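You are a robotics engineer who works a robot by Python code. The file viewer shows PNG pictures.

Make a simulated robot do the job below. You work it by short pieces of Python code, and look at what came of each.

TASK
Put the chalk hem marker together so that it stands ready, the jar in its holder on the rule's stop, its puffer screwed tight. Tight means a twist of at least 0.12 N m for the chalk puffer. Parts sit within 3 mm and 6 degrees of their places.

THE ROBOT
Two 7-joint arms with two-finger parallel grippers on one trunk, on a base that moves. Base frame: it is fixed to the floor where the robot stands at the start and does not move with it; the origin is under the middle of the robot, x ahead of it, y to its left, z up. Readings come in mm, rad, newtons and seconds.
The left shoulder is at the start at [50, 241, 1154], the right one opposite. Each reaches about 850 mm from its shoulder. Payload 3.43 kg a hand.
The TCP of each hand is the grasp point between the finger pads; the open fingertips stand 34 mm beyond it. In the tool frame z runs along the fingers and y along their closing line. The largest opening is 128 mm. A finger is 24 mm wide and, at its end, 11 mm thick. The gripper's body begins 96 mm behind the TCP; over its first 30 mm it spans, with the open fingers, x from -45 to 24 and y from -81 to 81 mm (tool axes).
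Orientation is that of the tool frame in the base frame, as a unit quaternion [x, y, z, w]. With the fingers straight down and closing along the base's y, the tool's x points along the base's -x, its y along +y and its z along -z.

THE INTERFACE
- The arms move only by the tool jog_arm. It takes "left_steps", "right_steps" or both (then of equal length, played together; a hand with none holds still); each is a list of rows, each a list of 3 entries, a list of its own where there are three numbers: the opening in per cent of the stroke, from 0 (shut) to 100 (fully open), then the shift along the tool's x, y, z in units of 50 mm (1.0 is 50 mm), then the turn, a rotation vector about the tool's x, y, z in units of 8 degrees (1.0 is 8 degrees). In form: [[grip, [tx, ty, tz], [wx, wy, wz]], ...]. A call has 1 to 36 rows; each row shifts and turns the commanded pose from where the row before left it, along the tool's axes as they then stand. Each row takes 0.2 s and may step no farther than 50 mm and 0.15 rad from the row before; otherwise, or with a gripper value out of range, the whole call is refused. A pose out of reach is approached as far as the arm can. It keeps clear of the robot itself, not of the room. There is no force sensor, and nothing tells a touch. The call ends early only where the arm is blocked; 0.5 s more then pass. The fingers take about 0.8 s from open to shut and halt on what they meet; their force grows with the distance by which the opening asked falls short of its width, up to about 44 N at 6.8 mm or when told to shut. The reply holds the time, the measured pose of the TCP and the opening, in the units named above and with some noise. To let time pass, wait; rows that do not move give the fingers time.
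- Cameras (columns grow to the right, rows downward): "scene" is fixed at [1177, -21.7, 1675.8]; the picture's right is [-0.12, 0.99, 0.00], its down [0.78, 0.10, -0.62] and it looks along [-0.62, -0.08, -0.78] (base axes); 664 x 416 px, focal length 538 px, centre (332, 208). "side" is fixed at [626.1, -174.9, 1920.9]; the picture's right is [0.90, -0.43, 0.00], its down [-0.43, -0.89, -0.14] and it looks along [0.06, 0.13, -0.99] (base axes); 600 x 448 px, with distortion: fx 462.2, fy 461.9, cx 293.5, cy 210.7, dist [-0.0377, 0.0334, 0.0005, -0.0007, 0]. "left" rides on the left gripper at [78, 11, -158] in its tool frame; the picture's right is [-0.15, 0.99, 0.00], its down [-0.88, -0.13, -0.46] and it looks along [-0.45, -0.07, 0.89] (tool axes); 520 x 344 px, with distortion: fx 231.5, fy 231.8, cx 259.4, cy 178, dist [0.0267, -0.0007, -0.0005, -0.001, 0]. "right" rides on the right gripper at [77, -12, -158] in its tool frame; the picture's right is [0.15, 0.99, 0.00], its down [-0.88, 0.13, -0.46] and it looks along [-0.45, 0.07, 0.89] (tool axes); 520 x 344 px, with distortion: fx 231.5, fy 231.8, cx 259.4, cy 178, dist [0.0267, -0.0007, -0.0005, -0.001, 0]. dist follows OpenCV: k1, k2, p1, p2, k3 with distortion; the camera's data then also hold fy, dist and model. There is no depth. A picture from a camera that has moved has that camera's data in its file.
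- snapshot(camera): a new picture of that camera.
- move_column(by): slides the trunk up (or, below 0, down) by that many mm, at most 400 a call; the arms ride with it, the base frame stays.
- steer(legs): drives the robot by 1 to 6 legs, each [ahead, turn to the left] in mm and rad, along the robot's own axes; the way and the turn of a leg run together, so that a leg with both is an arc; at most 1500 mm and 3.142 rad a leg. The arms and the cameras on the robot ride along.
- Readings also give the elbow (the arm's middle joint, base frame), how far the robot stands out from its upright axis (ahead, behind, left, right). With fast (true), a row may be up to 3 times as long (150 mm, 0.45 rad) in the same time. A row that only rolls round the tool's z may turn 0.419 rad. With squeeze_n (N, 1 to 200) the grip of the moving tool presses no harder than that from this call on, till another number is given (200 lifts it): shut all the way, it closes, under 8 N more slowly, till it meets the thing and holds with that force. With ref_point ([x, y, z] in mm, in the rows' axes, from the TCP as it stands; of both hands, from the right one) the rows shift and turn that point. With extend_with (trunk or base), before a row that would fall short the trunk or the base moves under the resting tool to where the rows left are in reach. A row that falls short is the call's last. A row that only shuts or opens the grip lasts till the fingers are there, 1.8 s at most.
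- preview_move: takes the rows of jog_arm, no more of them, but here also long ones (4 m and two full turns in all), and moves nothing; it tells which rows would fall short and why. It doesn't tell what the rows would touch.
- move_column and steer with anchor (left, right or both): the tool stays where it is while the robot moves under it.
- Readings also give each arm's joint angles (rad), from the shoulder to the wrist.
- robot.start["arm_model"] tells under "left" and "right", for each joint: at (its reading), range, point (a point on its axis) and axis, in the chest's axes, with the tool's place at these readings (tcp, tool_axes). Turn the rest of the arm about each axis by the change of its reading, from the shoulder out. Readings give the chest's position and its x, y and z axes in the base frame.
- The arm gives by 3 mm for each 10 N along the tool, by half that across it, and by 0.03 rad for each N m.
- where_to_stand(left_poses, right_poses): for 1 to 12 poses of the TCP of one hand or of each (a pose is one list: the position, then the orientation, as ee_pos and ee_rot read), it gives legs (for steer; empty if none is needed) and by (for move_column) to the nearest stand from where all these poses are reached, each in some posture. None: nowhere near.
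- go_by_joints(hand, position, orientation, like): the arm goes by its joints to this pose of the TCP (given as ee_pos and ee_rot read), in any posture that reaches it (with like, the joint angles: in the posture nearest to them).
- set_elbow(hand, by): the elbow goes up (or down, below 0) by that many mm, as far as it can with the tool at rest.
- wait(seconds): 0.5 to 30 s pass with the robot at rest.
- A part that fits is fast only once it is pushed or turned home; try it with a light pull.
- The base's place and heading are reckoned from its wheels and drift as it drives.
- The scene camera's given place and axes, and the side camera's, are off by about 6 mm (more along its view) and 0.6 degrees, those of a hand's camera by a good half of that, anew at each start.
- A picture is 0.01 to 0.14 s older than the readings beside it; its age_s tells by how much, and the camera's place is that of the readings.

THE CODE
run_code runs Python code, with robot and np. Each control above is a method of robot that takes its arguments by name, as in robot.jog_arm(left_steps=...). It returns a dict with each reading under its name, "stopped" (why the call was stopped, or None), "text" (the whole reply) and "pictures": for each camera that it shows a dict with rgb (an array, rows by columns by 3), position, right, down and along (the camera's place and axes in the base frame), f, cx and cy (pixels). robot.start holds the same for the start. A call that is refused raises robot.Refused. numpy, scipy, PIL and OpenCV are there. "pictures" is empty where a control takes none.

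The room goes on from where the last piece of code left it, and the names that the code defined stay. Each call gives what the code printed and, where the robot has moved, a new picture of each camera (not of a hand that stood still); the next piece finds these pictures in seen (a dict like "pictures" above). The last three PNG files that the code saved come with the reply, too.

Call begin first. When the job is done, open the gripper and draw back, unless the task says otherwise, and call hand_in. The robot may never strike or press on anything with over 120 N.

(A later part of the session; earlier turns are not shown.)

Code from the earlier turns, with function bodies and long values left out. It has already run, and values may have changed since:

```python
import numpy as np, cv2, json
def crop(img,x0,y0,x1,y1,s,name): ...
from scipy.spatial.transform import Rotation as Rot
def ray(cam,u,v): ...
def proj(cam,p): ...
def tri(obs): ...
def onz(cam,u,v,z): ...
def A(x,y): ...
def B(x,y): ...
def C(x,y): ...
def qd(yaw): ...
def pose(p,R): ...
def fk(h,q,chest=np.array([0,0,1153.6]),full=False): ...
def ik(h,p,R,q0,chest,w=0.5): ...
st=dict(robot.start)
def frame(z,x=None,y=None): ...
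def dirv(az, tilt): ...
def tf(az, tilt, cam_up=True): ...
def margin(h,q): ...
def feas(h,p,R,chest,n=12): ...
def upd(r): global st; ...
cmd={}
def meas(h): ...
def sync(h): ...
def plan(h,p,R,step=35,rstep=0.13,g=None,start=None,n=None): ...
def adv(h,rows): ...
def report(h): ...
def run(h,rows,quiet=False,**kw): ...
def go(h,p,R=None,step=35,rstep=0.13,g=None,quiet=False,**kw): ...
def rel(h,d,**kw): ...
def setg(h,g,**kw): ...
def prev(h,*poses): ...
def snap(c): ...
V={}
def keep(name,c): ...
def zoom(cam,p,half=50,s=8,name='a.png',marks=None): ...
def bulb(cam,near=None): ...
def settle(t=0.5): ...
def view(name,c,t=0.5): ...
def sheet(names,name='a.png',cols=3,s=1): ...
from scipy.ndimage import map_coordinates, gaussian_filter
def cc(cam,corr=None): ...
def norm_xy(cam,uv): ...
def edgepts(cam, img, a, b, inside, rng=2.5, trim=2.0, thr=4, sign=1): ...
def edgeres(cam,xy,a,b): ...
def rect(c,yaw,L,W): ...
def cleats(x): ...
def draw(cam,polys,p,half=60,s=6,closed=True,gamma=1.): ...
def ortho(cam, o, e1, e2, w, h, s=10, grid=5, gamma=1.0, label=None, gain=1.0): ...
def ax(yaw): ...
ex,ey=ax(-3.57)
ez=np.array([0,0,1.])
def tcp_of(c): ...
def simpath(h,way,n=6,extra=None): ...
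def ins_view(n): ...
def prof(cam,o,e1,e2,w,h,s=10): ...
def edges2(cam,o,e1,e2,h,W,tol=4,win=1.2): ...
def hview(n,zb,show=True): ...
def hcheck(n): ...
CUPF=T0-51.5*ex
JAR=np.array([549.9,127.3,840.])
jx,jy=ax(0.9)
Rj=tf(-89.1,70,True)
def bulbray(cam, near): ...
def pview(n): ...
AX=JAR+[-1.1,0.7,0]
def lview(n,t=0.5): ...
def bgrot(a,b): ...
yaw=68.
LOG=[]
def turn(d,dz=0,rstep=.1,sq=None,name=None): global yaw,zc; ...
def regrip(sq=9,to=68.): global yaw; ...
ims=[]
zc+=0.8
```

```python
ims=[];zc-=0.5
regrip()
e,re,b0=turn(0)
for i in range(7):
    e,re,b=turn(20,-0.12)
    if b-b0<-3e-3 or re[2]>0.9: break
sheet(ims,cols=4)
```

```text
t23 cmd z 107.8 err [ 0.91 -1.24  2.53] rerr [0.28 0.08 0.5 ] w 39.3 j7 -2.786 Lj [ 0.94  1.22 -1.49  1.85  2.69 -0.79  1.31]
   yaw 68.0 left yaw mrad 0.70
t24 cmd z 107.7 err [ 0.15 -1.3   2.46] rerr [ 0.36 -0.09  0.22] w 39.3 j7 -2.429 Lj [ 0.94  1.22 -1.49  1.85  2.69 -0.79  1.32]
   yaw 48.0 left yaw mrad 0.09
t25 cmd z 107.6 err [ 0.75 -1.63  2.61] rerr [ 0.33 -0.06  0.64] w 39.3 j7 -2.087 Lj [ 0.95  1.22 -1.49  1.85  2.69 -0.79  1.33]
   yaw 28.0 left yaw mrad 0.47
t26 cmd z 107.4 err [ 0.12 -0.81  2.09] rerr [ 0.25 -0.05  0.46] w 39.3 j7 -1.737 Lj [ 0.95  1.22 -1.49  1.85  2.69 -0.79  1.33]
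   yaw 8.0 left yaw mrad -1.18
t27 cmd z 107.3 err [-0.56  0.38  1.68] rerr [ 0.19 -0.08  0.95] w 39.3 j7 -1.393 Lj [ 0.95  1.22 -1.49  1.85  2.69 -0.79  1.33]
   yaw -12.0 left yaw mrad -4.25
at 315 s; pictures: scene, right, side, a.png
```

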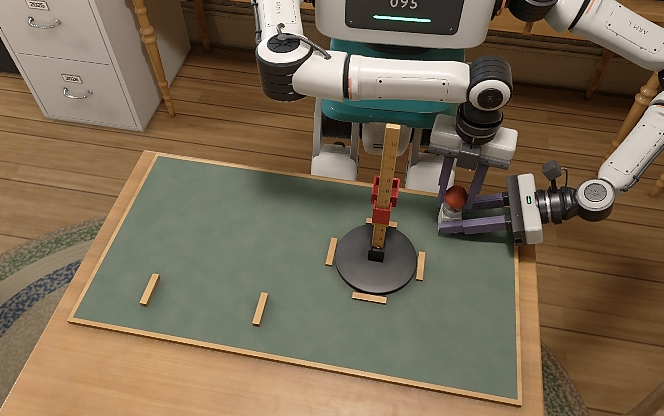

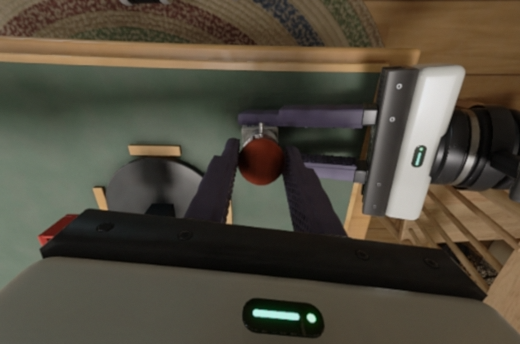

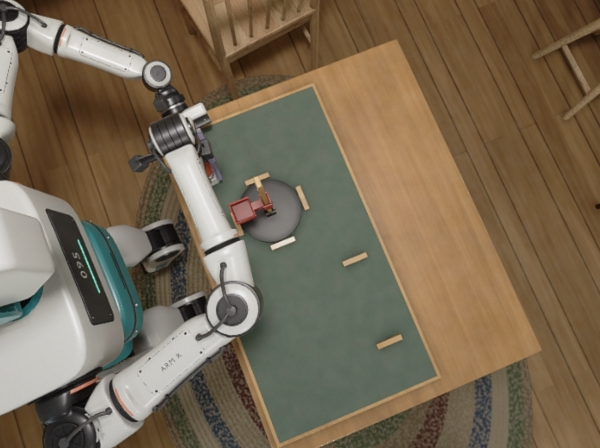

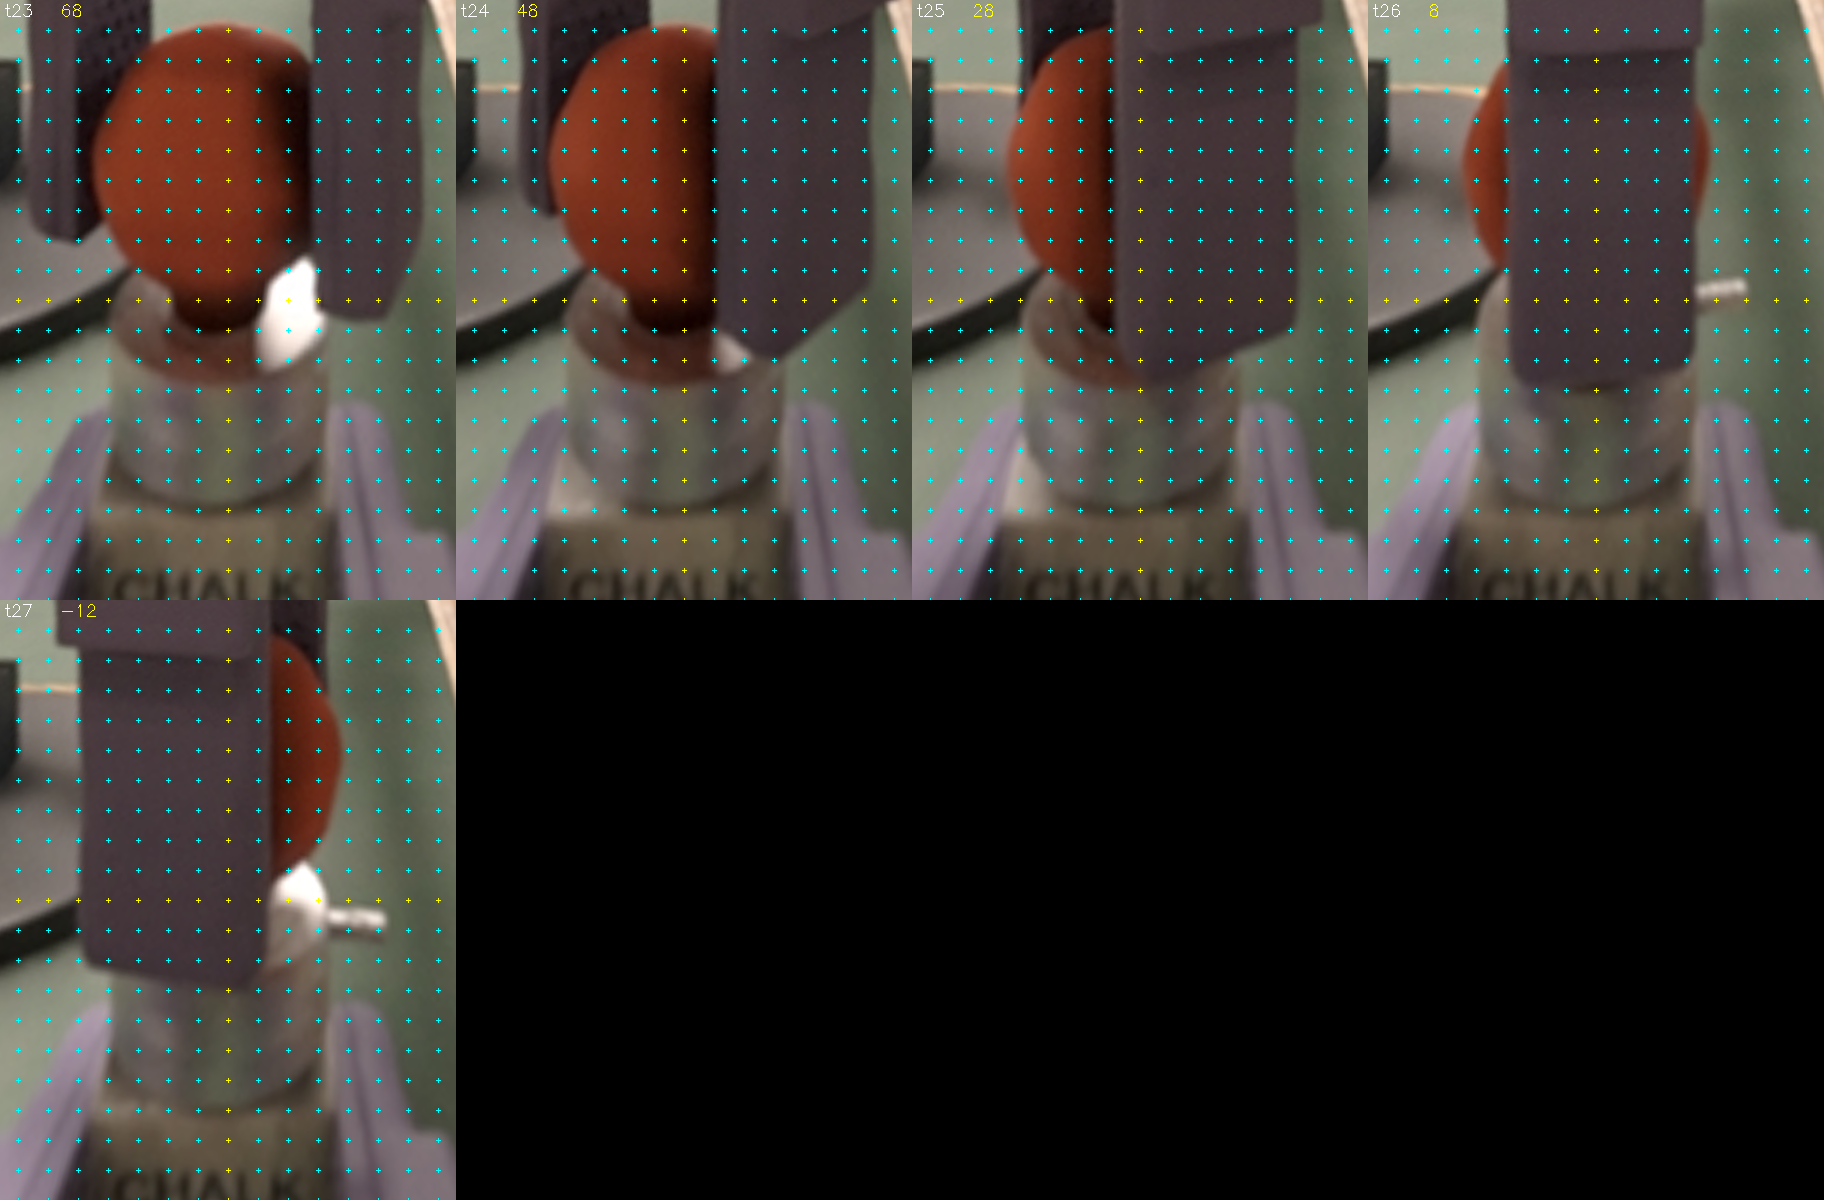

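```python
sheet([np.clip(255*(V[n+'r']['rgb'][112:162,236:286]/255.)**.8,0,255).astype(np.uint8) for n in('t23','t24','t25','t26','t27')],cols=5,s=7)
for n in('t23','t24','t25','t26','t27'):
    c=V[n+'l'];print(n,np.degrees((tcp_of(c)[1]*cmd['left'][1].inv()).as_rotvec()),tcp_of(c)[0]-cmd['left'][0],np.degrees((c['poses']['left'][1]*cmd['left'][1].inv()).as_rotvec()))
```

```text
t23 [-0.17  0.02  0.09] [-1.62  0.25 -2.09] [-0.01 -0.04  0.32]
t24 [-0.15  0.02  0.07] [-1.76  0.09 -2.03] [-0.19  0.05  0.16]
t25 [0.11 0.02 0.19] [-2.01  0.58 -1.57] [-0.08 -0.07  0.14]
t26 [0.01 0.06 0.1 ] [-1.99  0.83 -1.56] [-0.19 -0.05  0.02]
t27 [-0.16 -0.04 -0.03] [-0.73  0.74 -0.99] [-0.01  0.04 -0.14]
at 315 s; pictures: a.png
```

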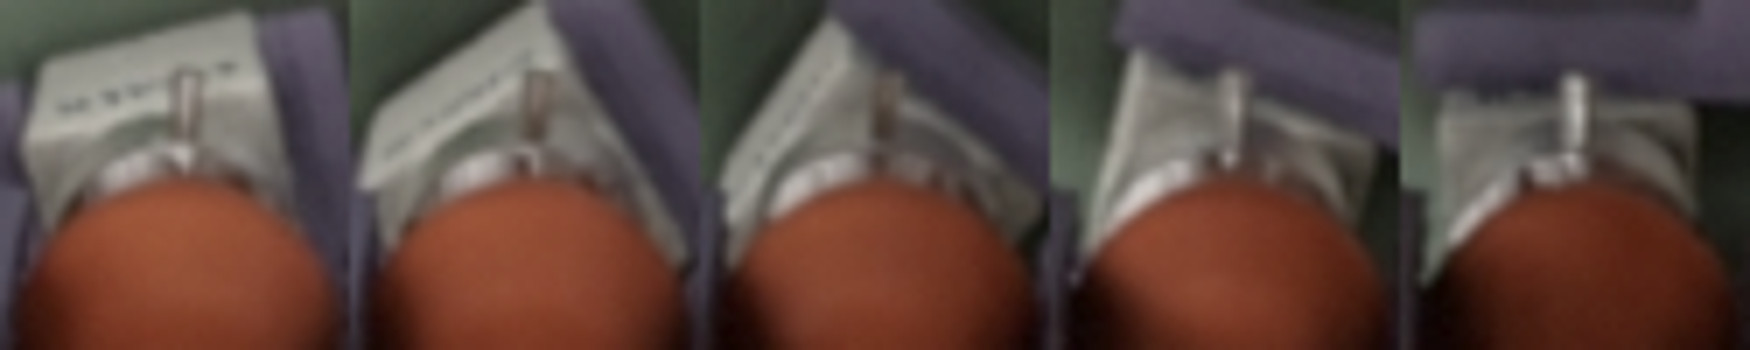

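```python
ims=[];n0=len(LOG)
turn(3,1.0,rstep=.03)
for i in range(3):
    e,re,b=turn(3,0,rstep=.03,sq=13)
    if b-0.5e-3<-8.5e-3: break
sheet([np.clip(255*(V['t%dr'%i]['rgb'][112:162,236:286]/255.)**.8,0,255).astype(np.uint8) for i in range(n0-1,len(LOG))],cols=5,s=7)
sheet(ims,'b.png',cols=4)
```

```text
t28 cmd z 108.3 err [1.2  0.95 1.19] rerr [0.23 0.04 0.89] w 39.1 j7 -1.342 Lj [ 0.95  1.22 -1.49  1.85  2.69 -0.8   1.33]
   yaw -15.0 left yaw mrad -3.86
t29 cmd z 108.3 err [ 0.98 -0.51  1.15] rerr [ 0.15 -0.05  0.92] w 39.4 j7 -1.29 Lj [ 0.95  1.22 -1.49  1.85  2.69 -0.8   1.33]
   yaw -18.0 left yaw mrad -5.70
t30 cmd z 108.3 err [ 0.76 -0.82  1.95] rerr [ 0.14 -0.13  1.03] w 39.4 j7 -1.239 Lj [ 0.96  1.22 -1.49  1.85  2.69 -0.8   1.33]
   yaw -21.0 left yaw mrad -9.05
at 318 s; pictures: scene, right, side, a.png, b.png
```

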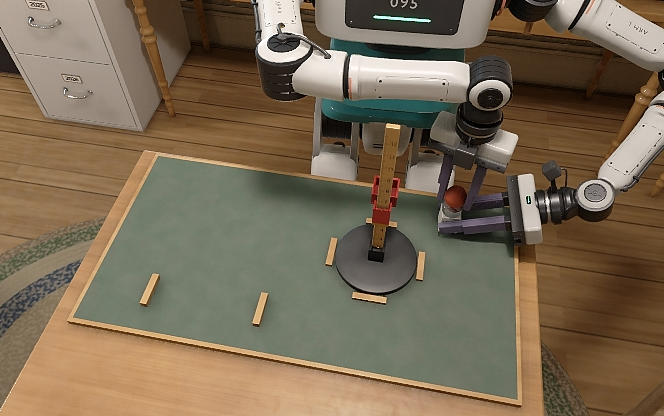

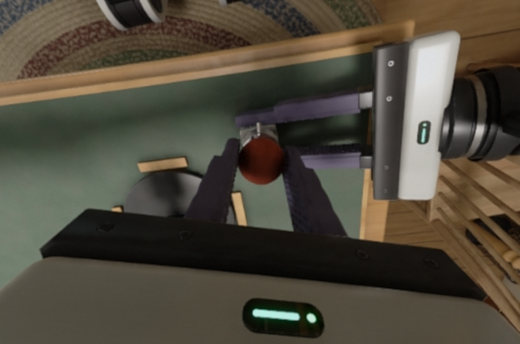

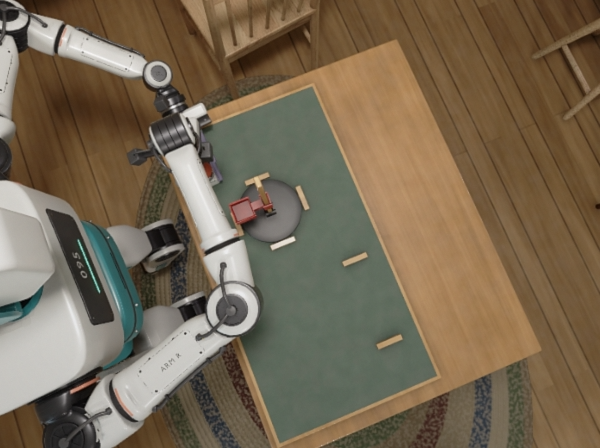

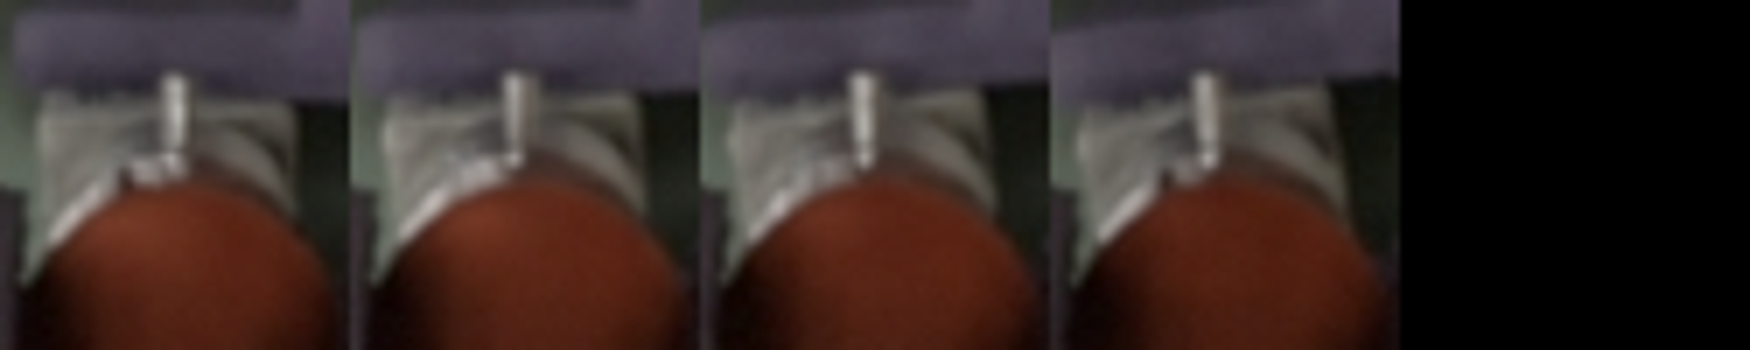

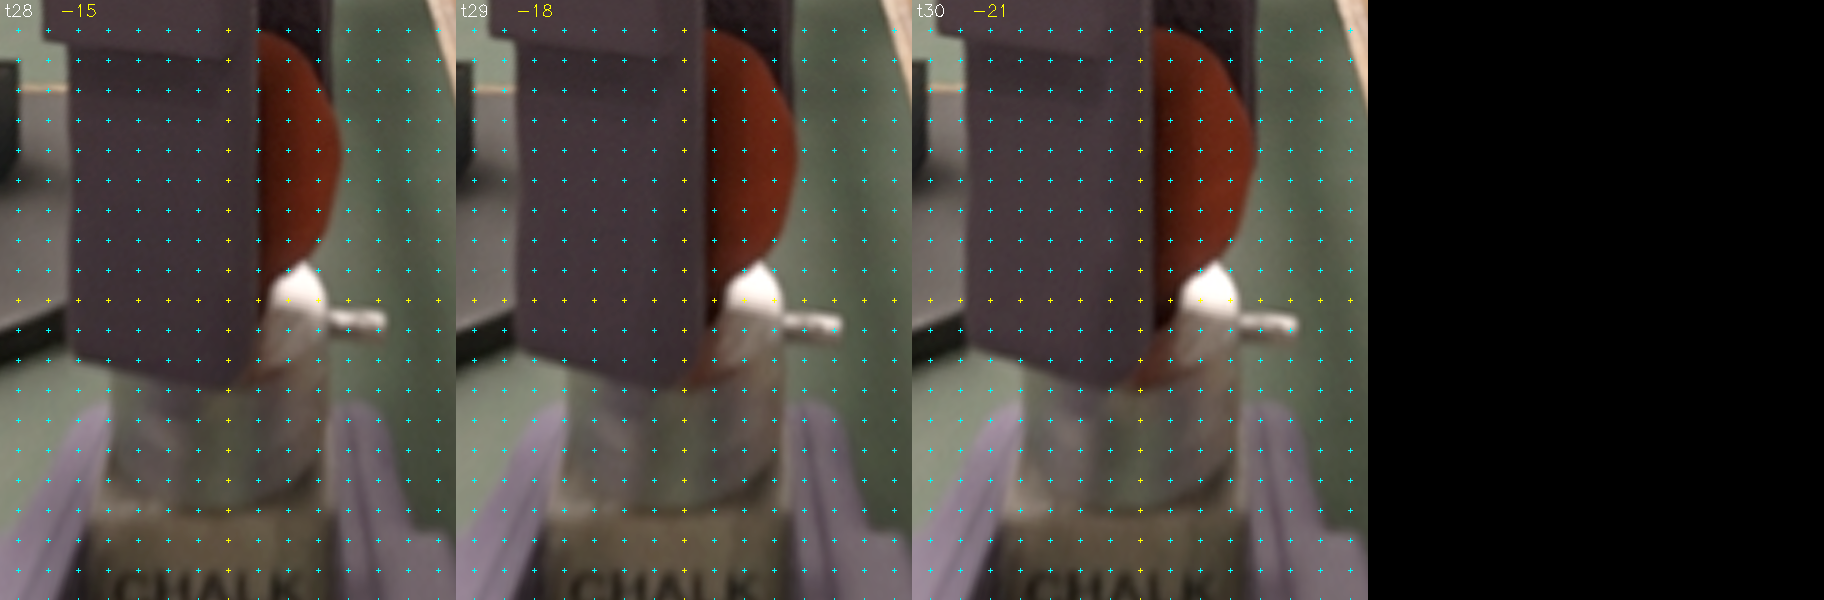

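```python
setg('right',48,quiet=True)
e,re,im=lview('rel');print('left yaw mrad',bgrot(V['d111l'],V['rell'])*1e3,' spring-back',bgrot(V['t30l'],V['rell'])*1e3)
rel('right',[0,0,45],step=12,quiet=True)
view('rel2r','right');view('rel2l','left',0)
sheet([ortho(cc(V['rel2l']),JAR+[0,0,55],-jx,ez,80,130,7,grid=5,gamma=.85),ortho(cc(V['rel2r']),JAR+[0,0,60],jx,jy,80,130,7,grid=5,gamma=.85)],cols=2)
```

```text
rel cmd z 108.3 err [ 0.92 -1.44  2.68] rerr [ 0.07 -0.01  0.38] w 61.2 j7 -1.23 Lj [ 0.95  1.22 -1.49  1.85  2.69 -0.79  1.32]
left yaw mrad 1.593661913807054  spring-back 10.60365962314247
at 321 s; pictures: scene, right, side, a.png
```

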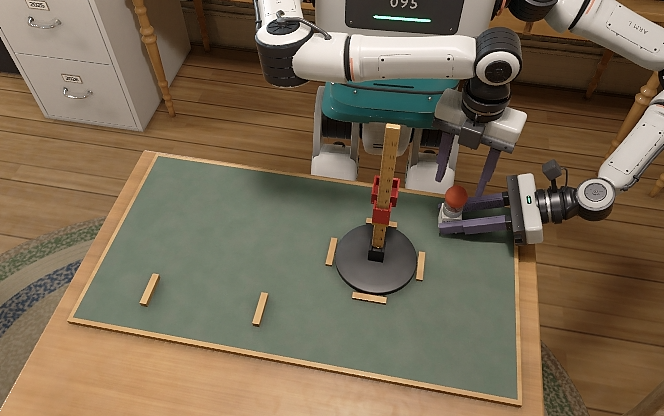

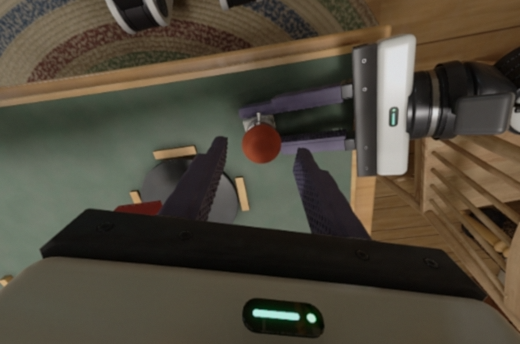

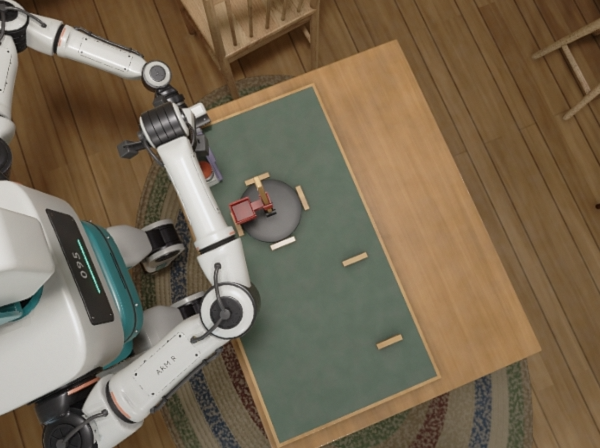

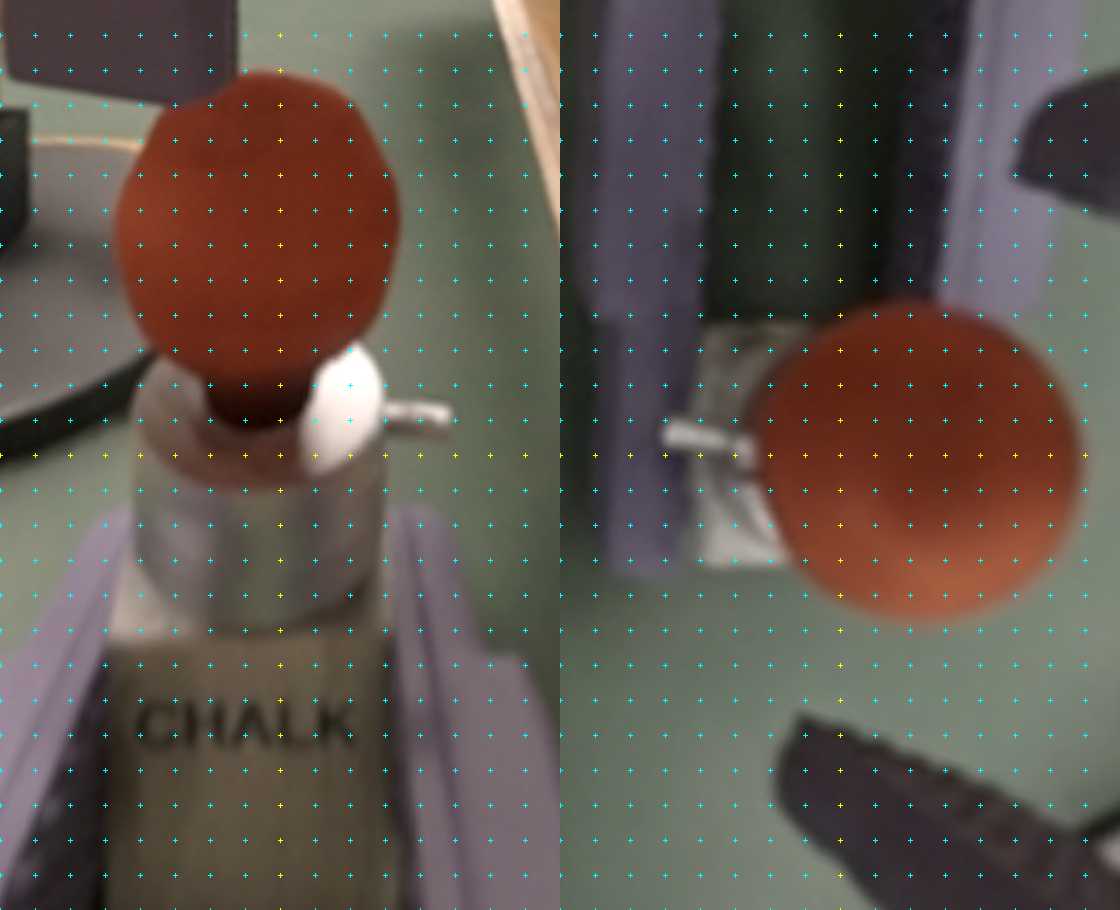

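```python
go('right',[545,120,1040],qd(0),step=20,quiet=True)
go('right',[530,-5,1060],qd(0),step=25,quiet=True);view('cup1','right');report('right')
wr=[([530,-150,1060],qd(0)),([560,-170,1050],tf(86.43,30,True)),([585,-110,985],tf(86.43,80,True))]
prev('right',*wr)
for p,R in wr: go('right',p,R,step=25,quiet=True,g=100)
view('cup2','right');report('right')
setg('left',45,quiet=True)
pj2=JAR+23*jy+[1.5,0,51]
go('left',pj2,Rj,step=8)
c=view('j4','left');print(tcp_of(c)[0]-JAR)
sheet([ortho(cc(V['cup1']),CUPF+[0,0,990],ex,ey,80,70,8,grid=5,gamma=.8),ortho(cc(V['cup2']),CUPF+[0,0,990],ex,ey,80,70,8,grid=5,gamma=.8),ortho(cc(V['cup2']),CUPF-21.5*ey+[0,0,980],ex,ez,80,70,8,grid=5,gamma=.8)],cols=3)
```

```text
right p [ 530.6   -6.5 1061.9] err [ 0.6 -1.5  1.9] rerr deg [ 0.23 -0.11  0.46] w 61.2 q [ 1.83  0.25 -1.37  1.78 -1.27  1.76 -1.56] chest z 1152.4
every row is in reach
right p [ 585.9 -110.6  986.7] err [ 0.9 -0.6  1.7] rerr deg [ 0.36 -0.08  0.12] w 127.7 q [ 1.03  1.18 -1.34  1.9  -0.33  0.78 -1.67] chest z 1154.9
left p [550.3 150.4 889.6] err [-0.7  0.1 -1.4] rerr deg [-0.01  0.09  0.22] w 57.0 q [ 0.97  1.26 -1.47  1.87  2.69 -0.82  1.35] chest z 1154.9
[ 1.09 23.59 48.6 ]
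at 334 s; pictures: scene, right, left, side, a.png
```

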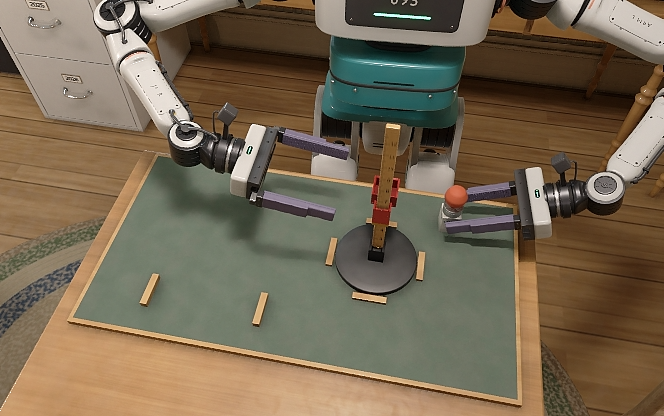

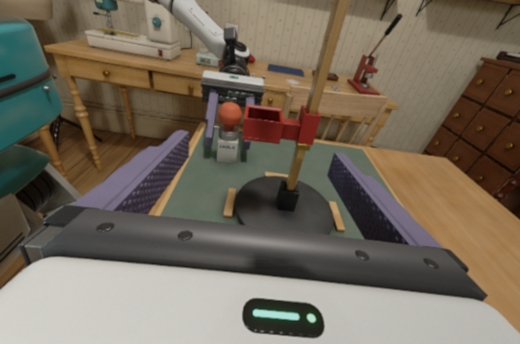

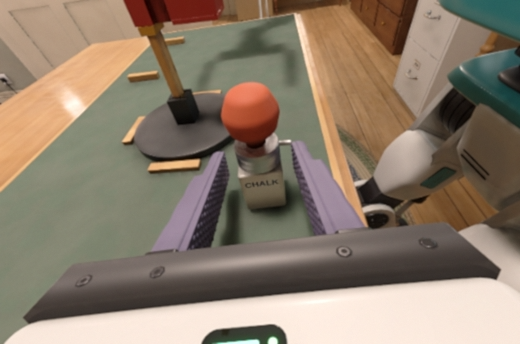

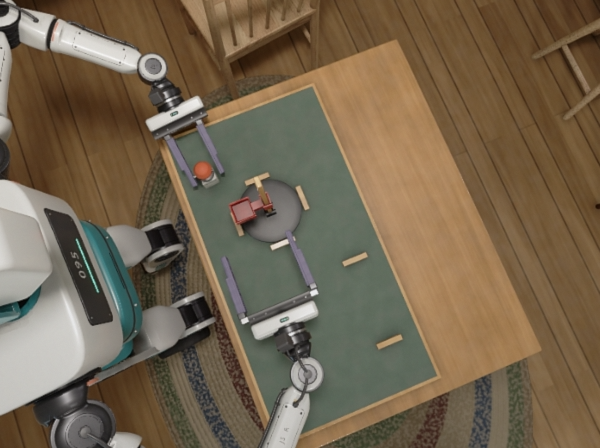

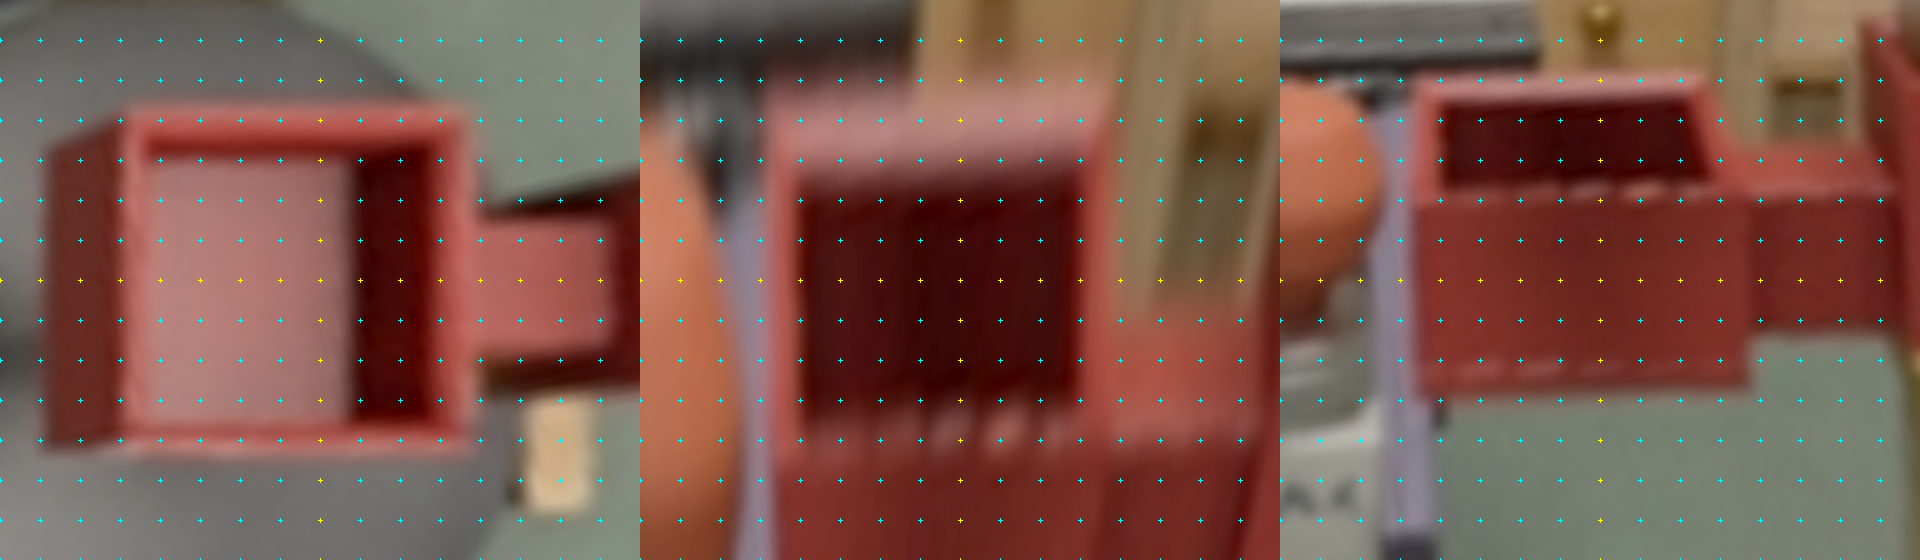

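```python
setg('left',0,squeeze_n=25)
c=view('j5','left');pt,Rt=tcp_of(c);print(pt-JAR)
jb_t=Rt.inv().apply(JAR+[1.0,0,0]-(pt+meas('left')[0])/2);print('jar bottom in tool',jb_t)
rel('left',[0,0,30],step=8)
view('j6','left');view('j6r','right',0)
CUPC=CUPF-2.7*ex+[0,0,990]
Rc=Rot.from_rotvec(ey*np.radians(-2))*Rot.from_euler('z',-3.2-0.9,degrees=True)*Rj
up=Rot.from_rotvec(ey*np.radians(-2)).apply(ez)
def jpose(h,off=(0,0,0)): return CUPC+up*h+np.array(off)-Rc.apply(jb_t)
wl=[([560,150,1060],Rj),(jpose(20),Rc),(jpose(-22),Rc)]
simpath('left',wl,2);prev('left',*wl)
sheet([V[n]['rgb'][60:230,175:345] for n in('j4','j5','j6')],s=3)
```

```text
left p [550.6 150.2 889.5] err [-0.4 -0.1 -1.5] rerr deg [-0.08  0.07  0.04] w 35.5 q [ 0.97  1.26 -1.47  1.87  2.69 -0.82  1.35] chest z 1154.9
[ 1.06 23.57 48.62]
jar bottom in tool [-38.24   0.29  38.53]
left p [550.9 149.7 919.6] err [-0.1 -0.6 -1.4] rerr deg [0.04 0.01 0.38] w 35.5 q [ 1.02  1.3  -1.45  1.93  2.67 -0.82  1.44] chest z 1154.9
[556. 150. 990.] 0.0 [ 1.16  1.34 -1.39  1.99  2.64 -0.89  1.65] elb [ 306.  537. 1122.] wr [ 552.  372. 1071.] 
[ 560.  150. 1060.] 0.0 [ 1.3   1.35 -1.31  2.01  2.64 -0.96  1.85] elb [ 306.  538. 1137.] wr [ 557.  372. 1141.] 
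[ 576.   86. 1060.] 0.0 [ 1.35  1.15 -1.35  2.    2.54 -0.84  1.96] elb [ 362.  516. 1127.] wr [ 579.  308. 1140.] 
[ 592.   22. 1059.] 0.0 [ 1.4   0.95 -1.41  1.93  2.46 -0.75  2.04] elb [ 417.  480. 1124.] wr [ 602.  244. 1140.] 
[ 593.   22. 1038.] 0.0 [ 1.35  0.94 -1.42  1.92  2.45 -0.73  1.99] elb [ 416.  479. 1115.] wr [ 603.  243. 1119.] 
[ 594.   22. 1017.] 0.0 [ 1.3   0.94 -1.42  1.91  2.44 -0.72  1.94] elb [ 415.  478. 1105.] wr [ 603.  243. 1098.] 
every row is in reach
at 338 s; pictures: scene, left, side, a.png
```

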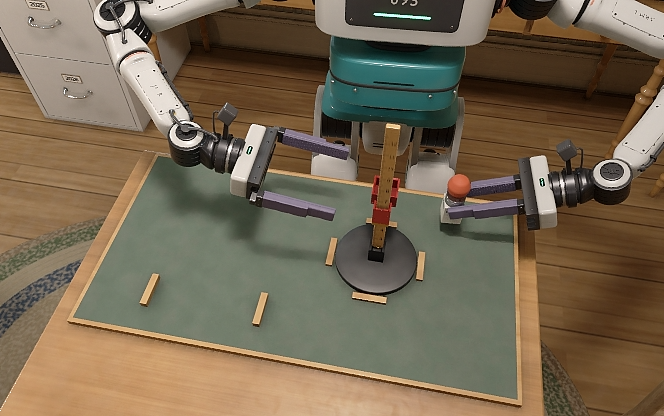

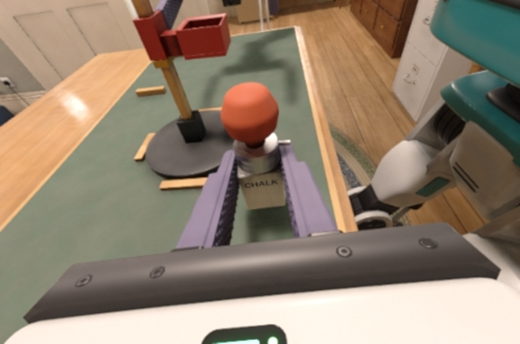

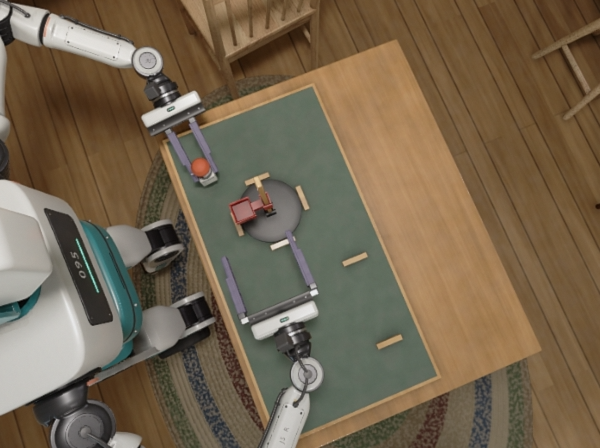

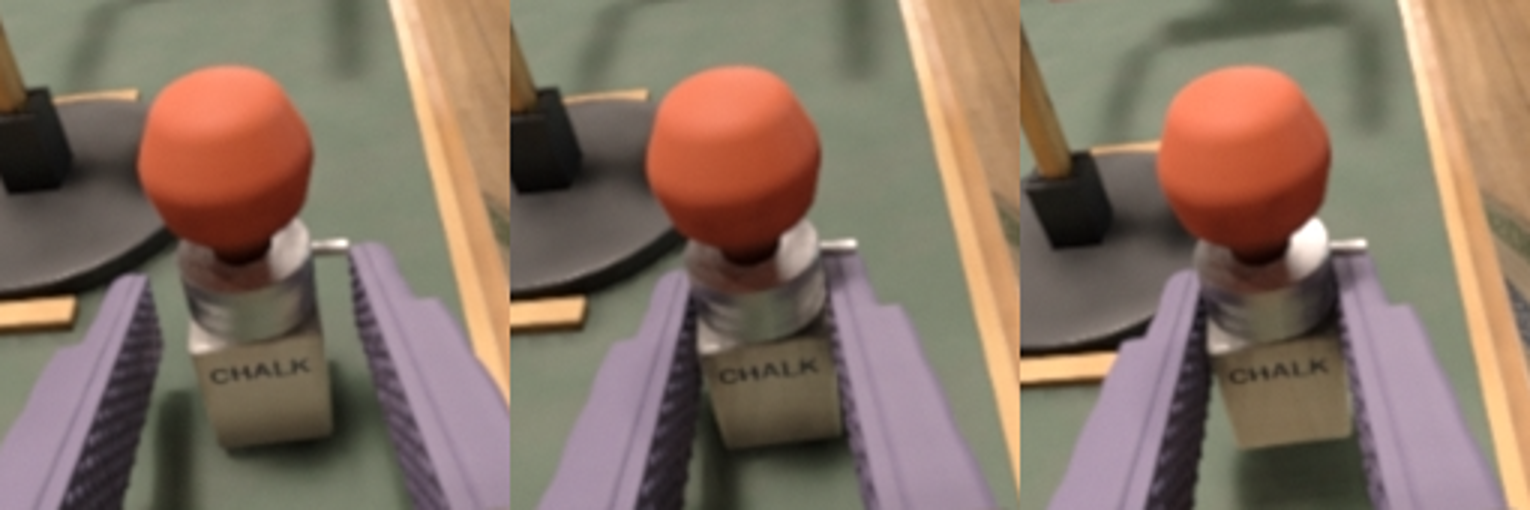

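```python
go('left',*wl[0],step=20,quiet=True);go('left',*wl[1],step=15,quiet=True)
go('left',jpose(7),Rc,step=5)
def jview(n):
    l=view(n+'l','left');r=view(n+'r','right',0);s=view(n+'s','scene',0)
    p,R=tcp_of(l);p=(p+meas('left')[0])/2;print(n,'jar bottom - cup',p+R.apply(jb_t)-CUPC,'err',p-cmd['left'][0],'w',st['left_gripper_width'])
    o=CUPC+[0,0,15]
    return [ortho(cc(r),o-19*ey+10*ex,ex,ez,100,100,6,grid=5,gamma=.9),ortho(cc(l),o+19*ey-[0,0,10],-ex,ez,100,100,6,grid=5,gamma=.9),ortho(cc(s),o+19*ex,ey,ez,100,100,6,grid=5,gamma=.9)]
sheet(jview('k1'))
```

```text
left p [ 593.1   20.5 1046.6] err [ 0.4 -1.4  0.5] rerr deg [-0.17  0.02  0.23] w 35.5 q [ 1.36  0.95 -1.4   1.94  2.44 -0.73  2.03] chest z 1151.9
k1 jar bottom - cup [-0.29 -1.18  5.74] err [-0.1  -1.11 -1.3 ] w 35.5
at 344 s; pictures: scene, left, side, a.png
```

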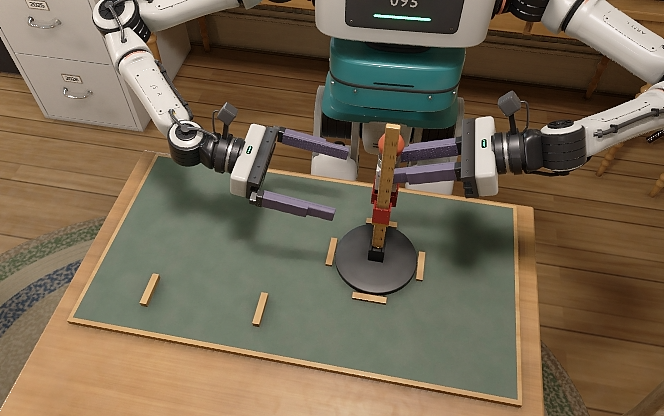

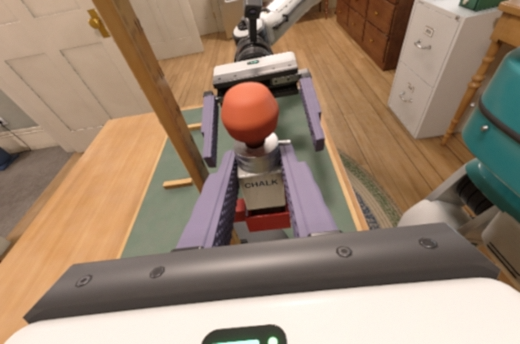

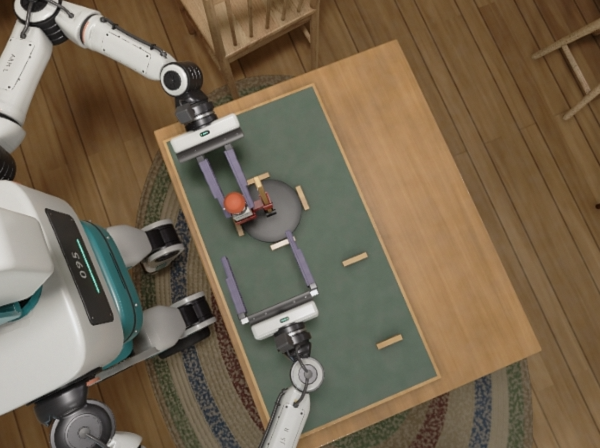

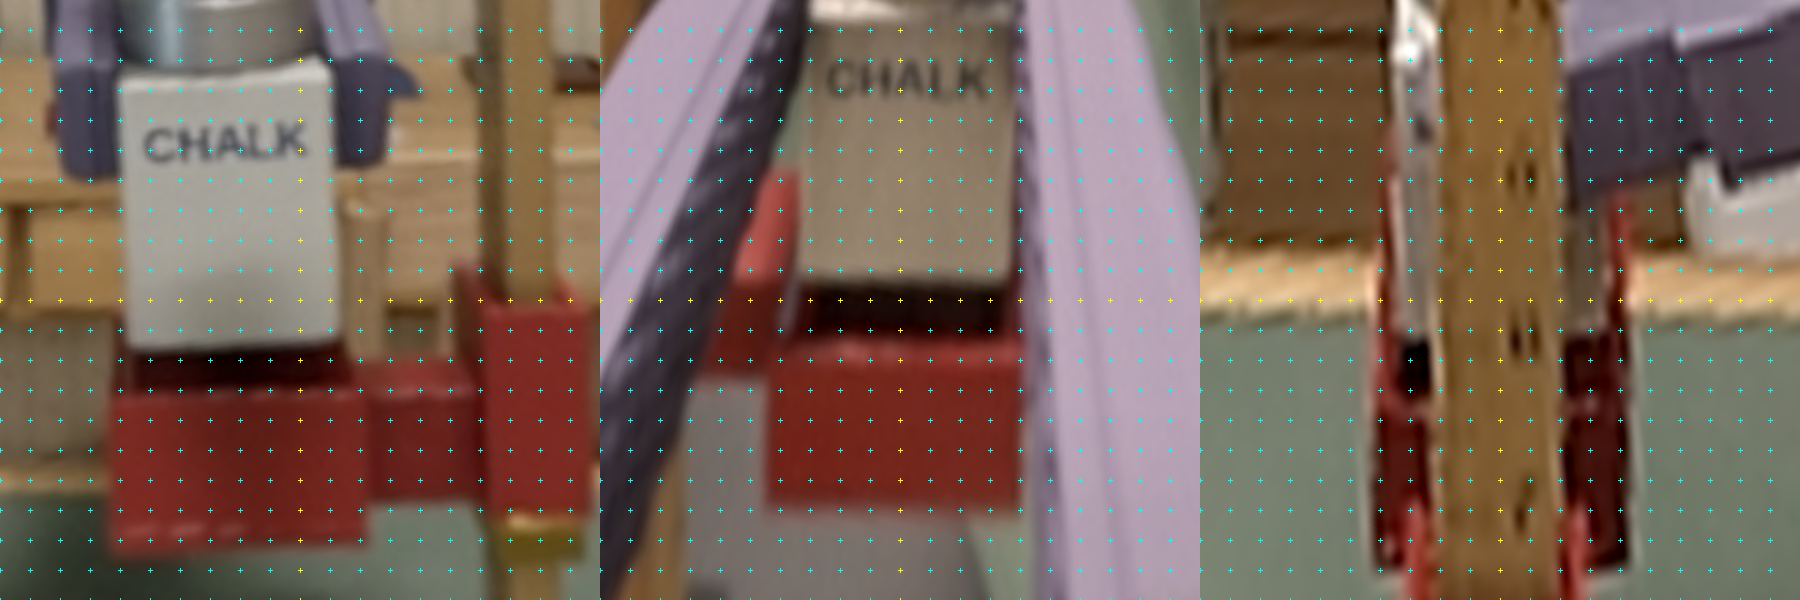

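```python
off=0.5*ex+0.1*ey
ims=[]
for h in(-5,-17):
    go('left',jpose(h,off),Rc,step=2.5,quiet=True)
    a=jview('k%d'%h);ims+=[a[0]]
    e=(tcp_of(V['k%dl'%h])[0]+meas('left')[0])/2-cmd['left'][0]
    if e[2]>1.2: break
sheet(ims+[a[1]])
```

```text
k-5 jar bottom - cup [ 0.6  -1.04 -6.57] err [-0.23 -0.96 -1.64] w 35.5
k-17 jar bottom - cup [  0.8   -0.29 -18.72] err [-0.44 -0.18 -1.79] w 35.5
at 347 s; pictures: scene, left, side, a.png
```

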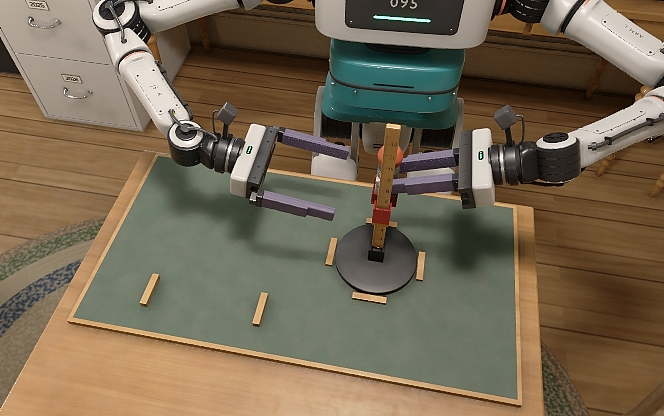

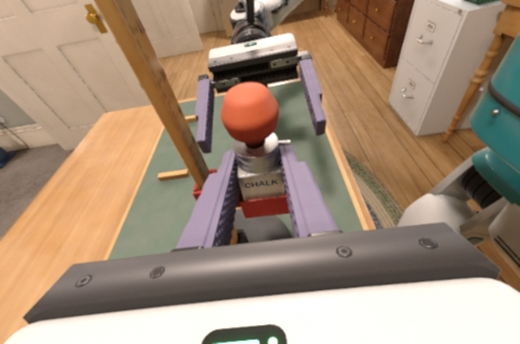

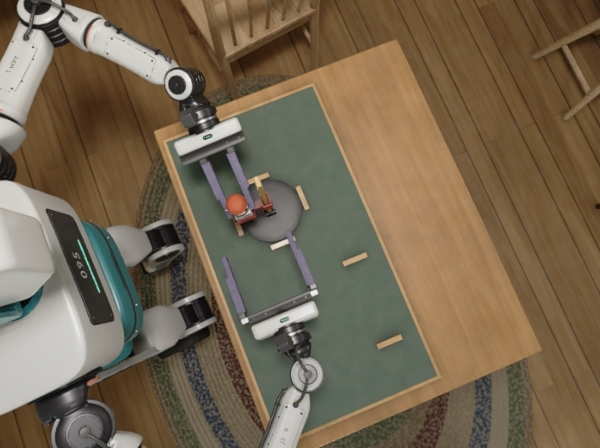

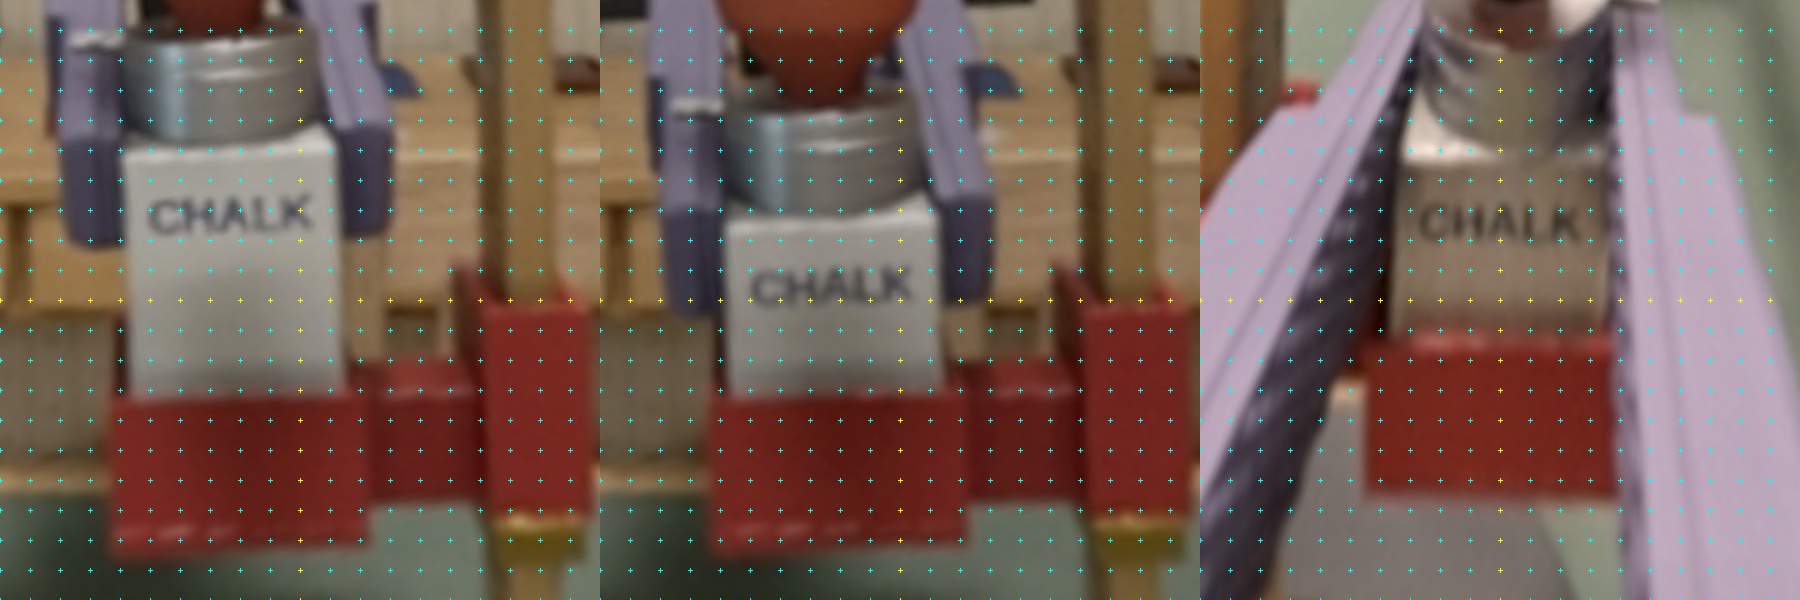

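```python
def jtop(n):
    r=cc(V[n+'r']);r0=dict(cc(V['k1r']));r0['rgb']=r['rgb']
    a,im=prof(r0,CUPC-19*ey+[0,0,5],ez,ex,70,14);red=im[:,0]-im[:,1];g=np.gradient(gaussian_filter(red,3));lum=np.gradient(gaussian_filter(im.sum(1),3))
    rim=a[np.argmin(g*(np.abs(a+5)<5))];bot=a[np.argmax(g*(np.abs(a+30)<4))];txt=a[np.argmin(gaussian_filter(im.sum(1),10)+1e3*(np.abs(a-11)>7))]
    return round(rim,1),round(bot,1),round(txt,1)
print(jtop('k-17'));ims=[]
for h in(-19.5,-21,-22.5,-24):
    go('left',jpose(h,off),Rc,step=1.5,quiet=True)
    n='k%.1f'%h;a=jview(n);ims+=[a[0]];print('  rim, cup bottom, label',jtop(n))
    e=(tcp_of(V[n+'l'])[0]+meas('left')[0])/2-cmd['left'][0]
    if e[2]>0.0: break
sheet(ims[-3:])
```

```text
(np.float64(-5.1), np.float64(-31.4), np.float64(11.2))
k-19.5 jar bottom - cup [  1.11  -0.54 -21.74] err [-0.14 -0.41 -2.33] w 35.5
  rim, cup bottom, label (np.float64(-5.4), np.float64(-31.6), np.float64(9.0))
k-21.0 jar bottom - cup [ -0.08  -0.14 -22.46] err [-1.35  0.02 -1.55] w 35.5
  rim, cup bottom, label (np.float64(-5.4), np.float64(-31.8), np.float64(7.4))
k-22.5 jar bottom - cup [ -0.04   0.28 -23.96] err [-1.29  0.5  -1.59] w 35.5
  rim, cup bottom, label (np.float64(-5.6), np.float64(-32.2), np.float64(6.8))
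k-24.0 jar bottom - cup [ -0.2    0.45 -24.31] err [-1.6   0.83 -0.52] w 35.5
  rim, cup bottom, label (np.float64(-6.2), np.float64(-32.6), np.float64(6.4))
at 351 s; pictures: scene, left, side, a.png
```

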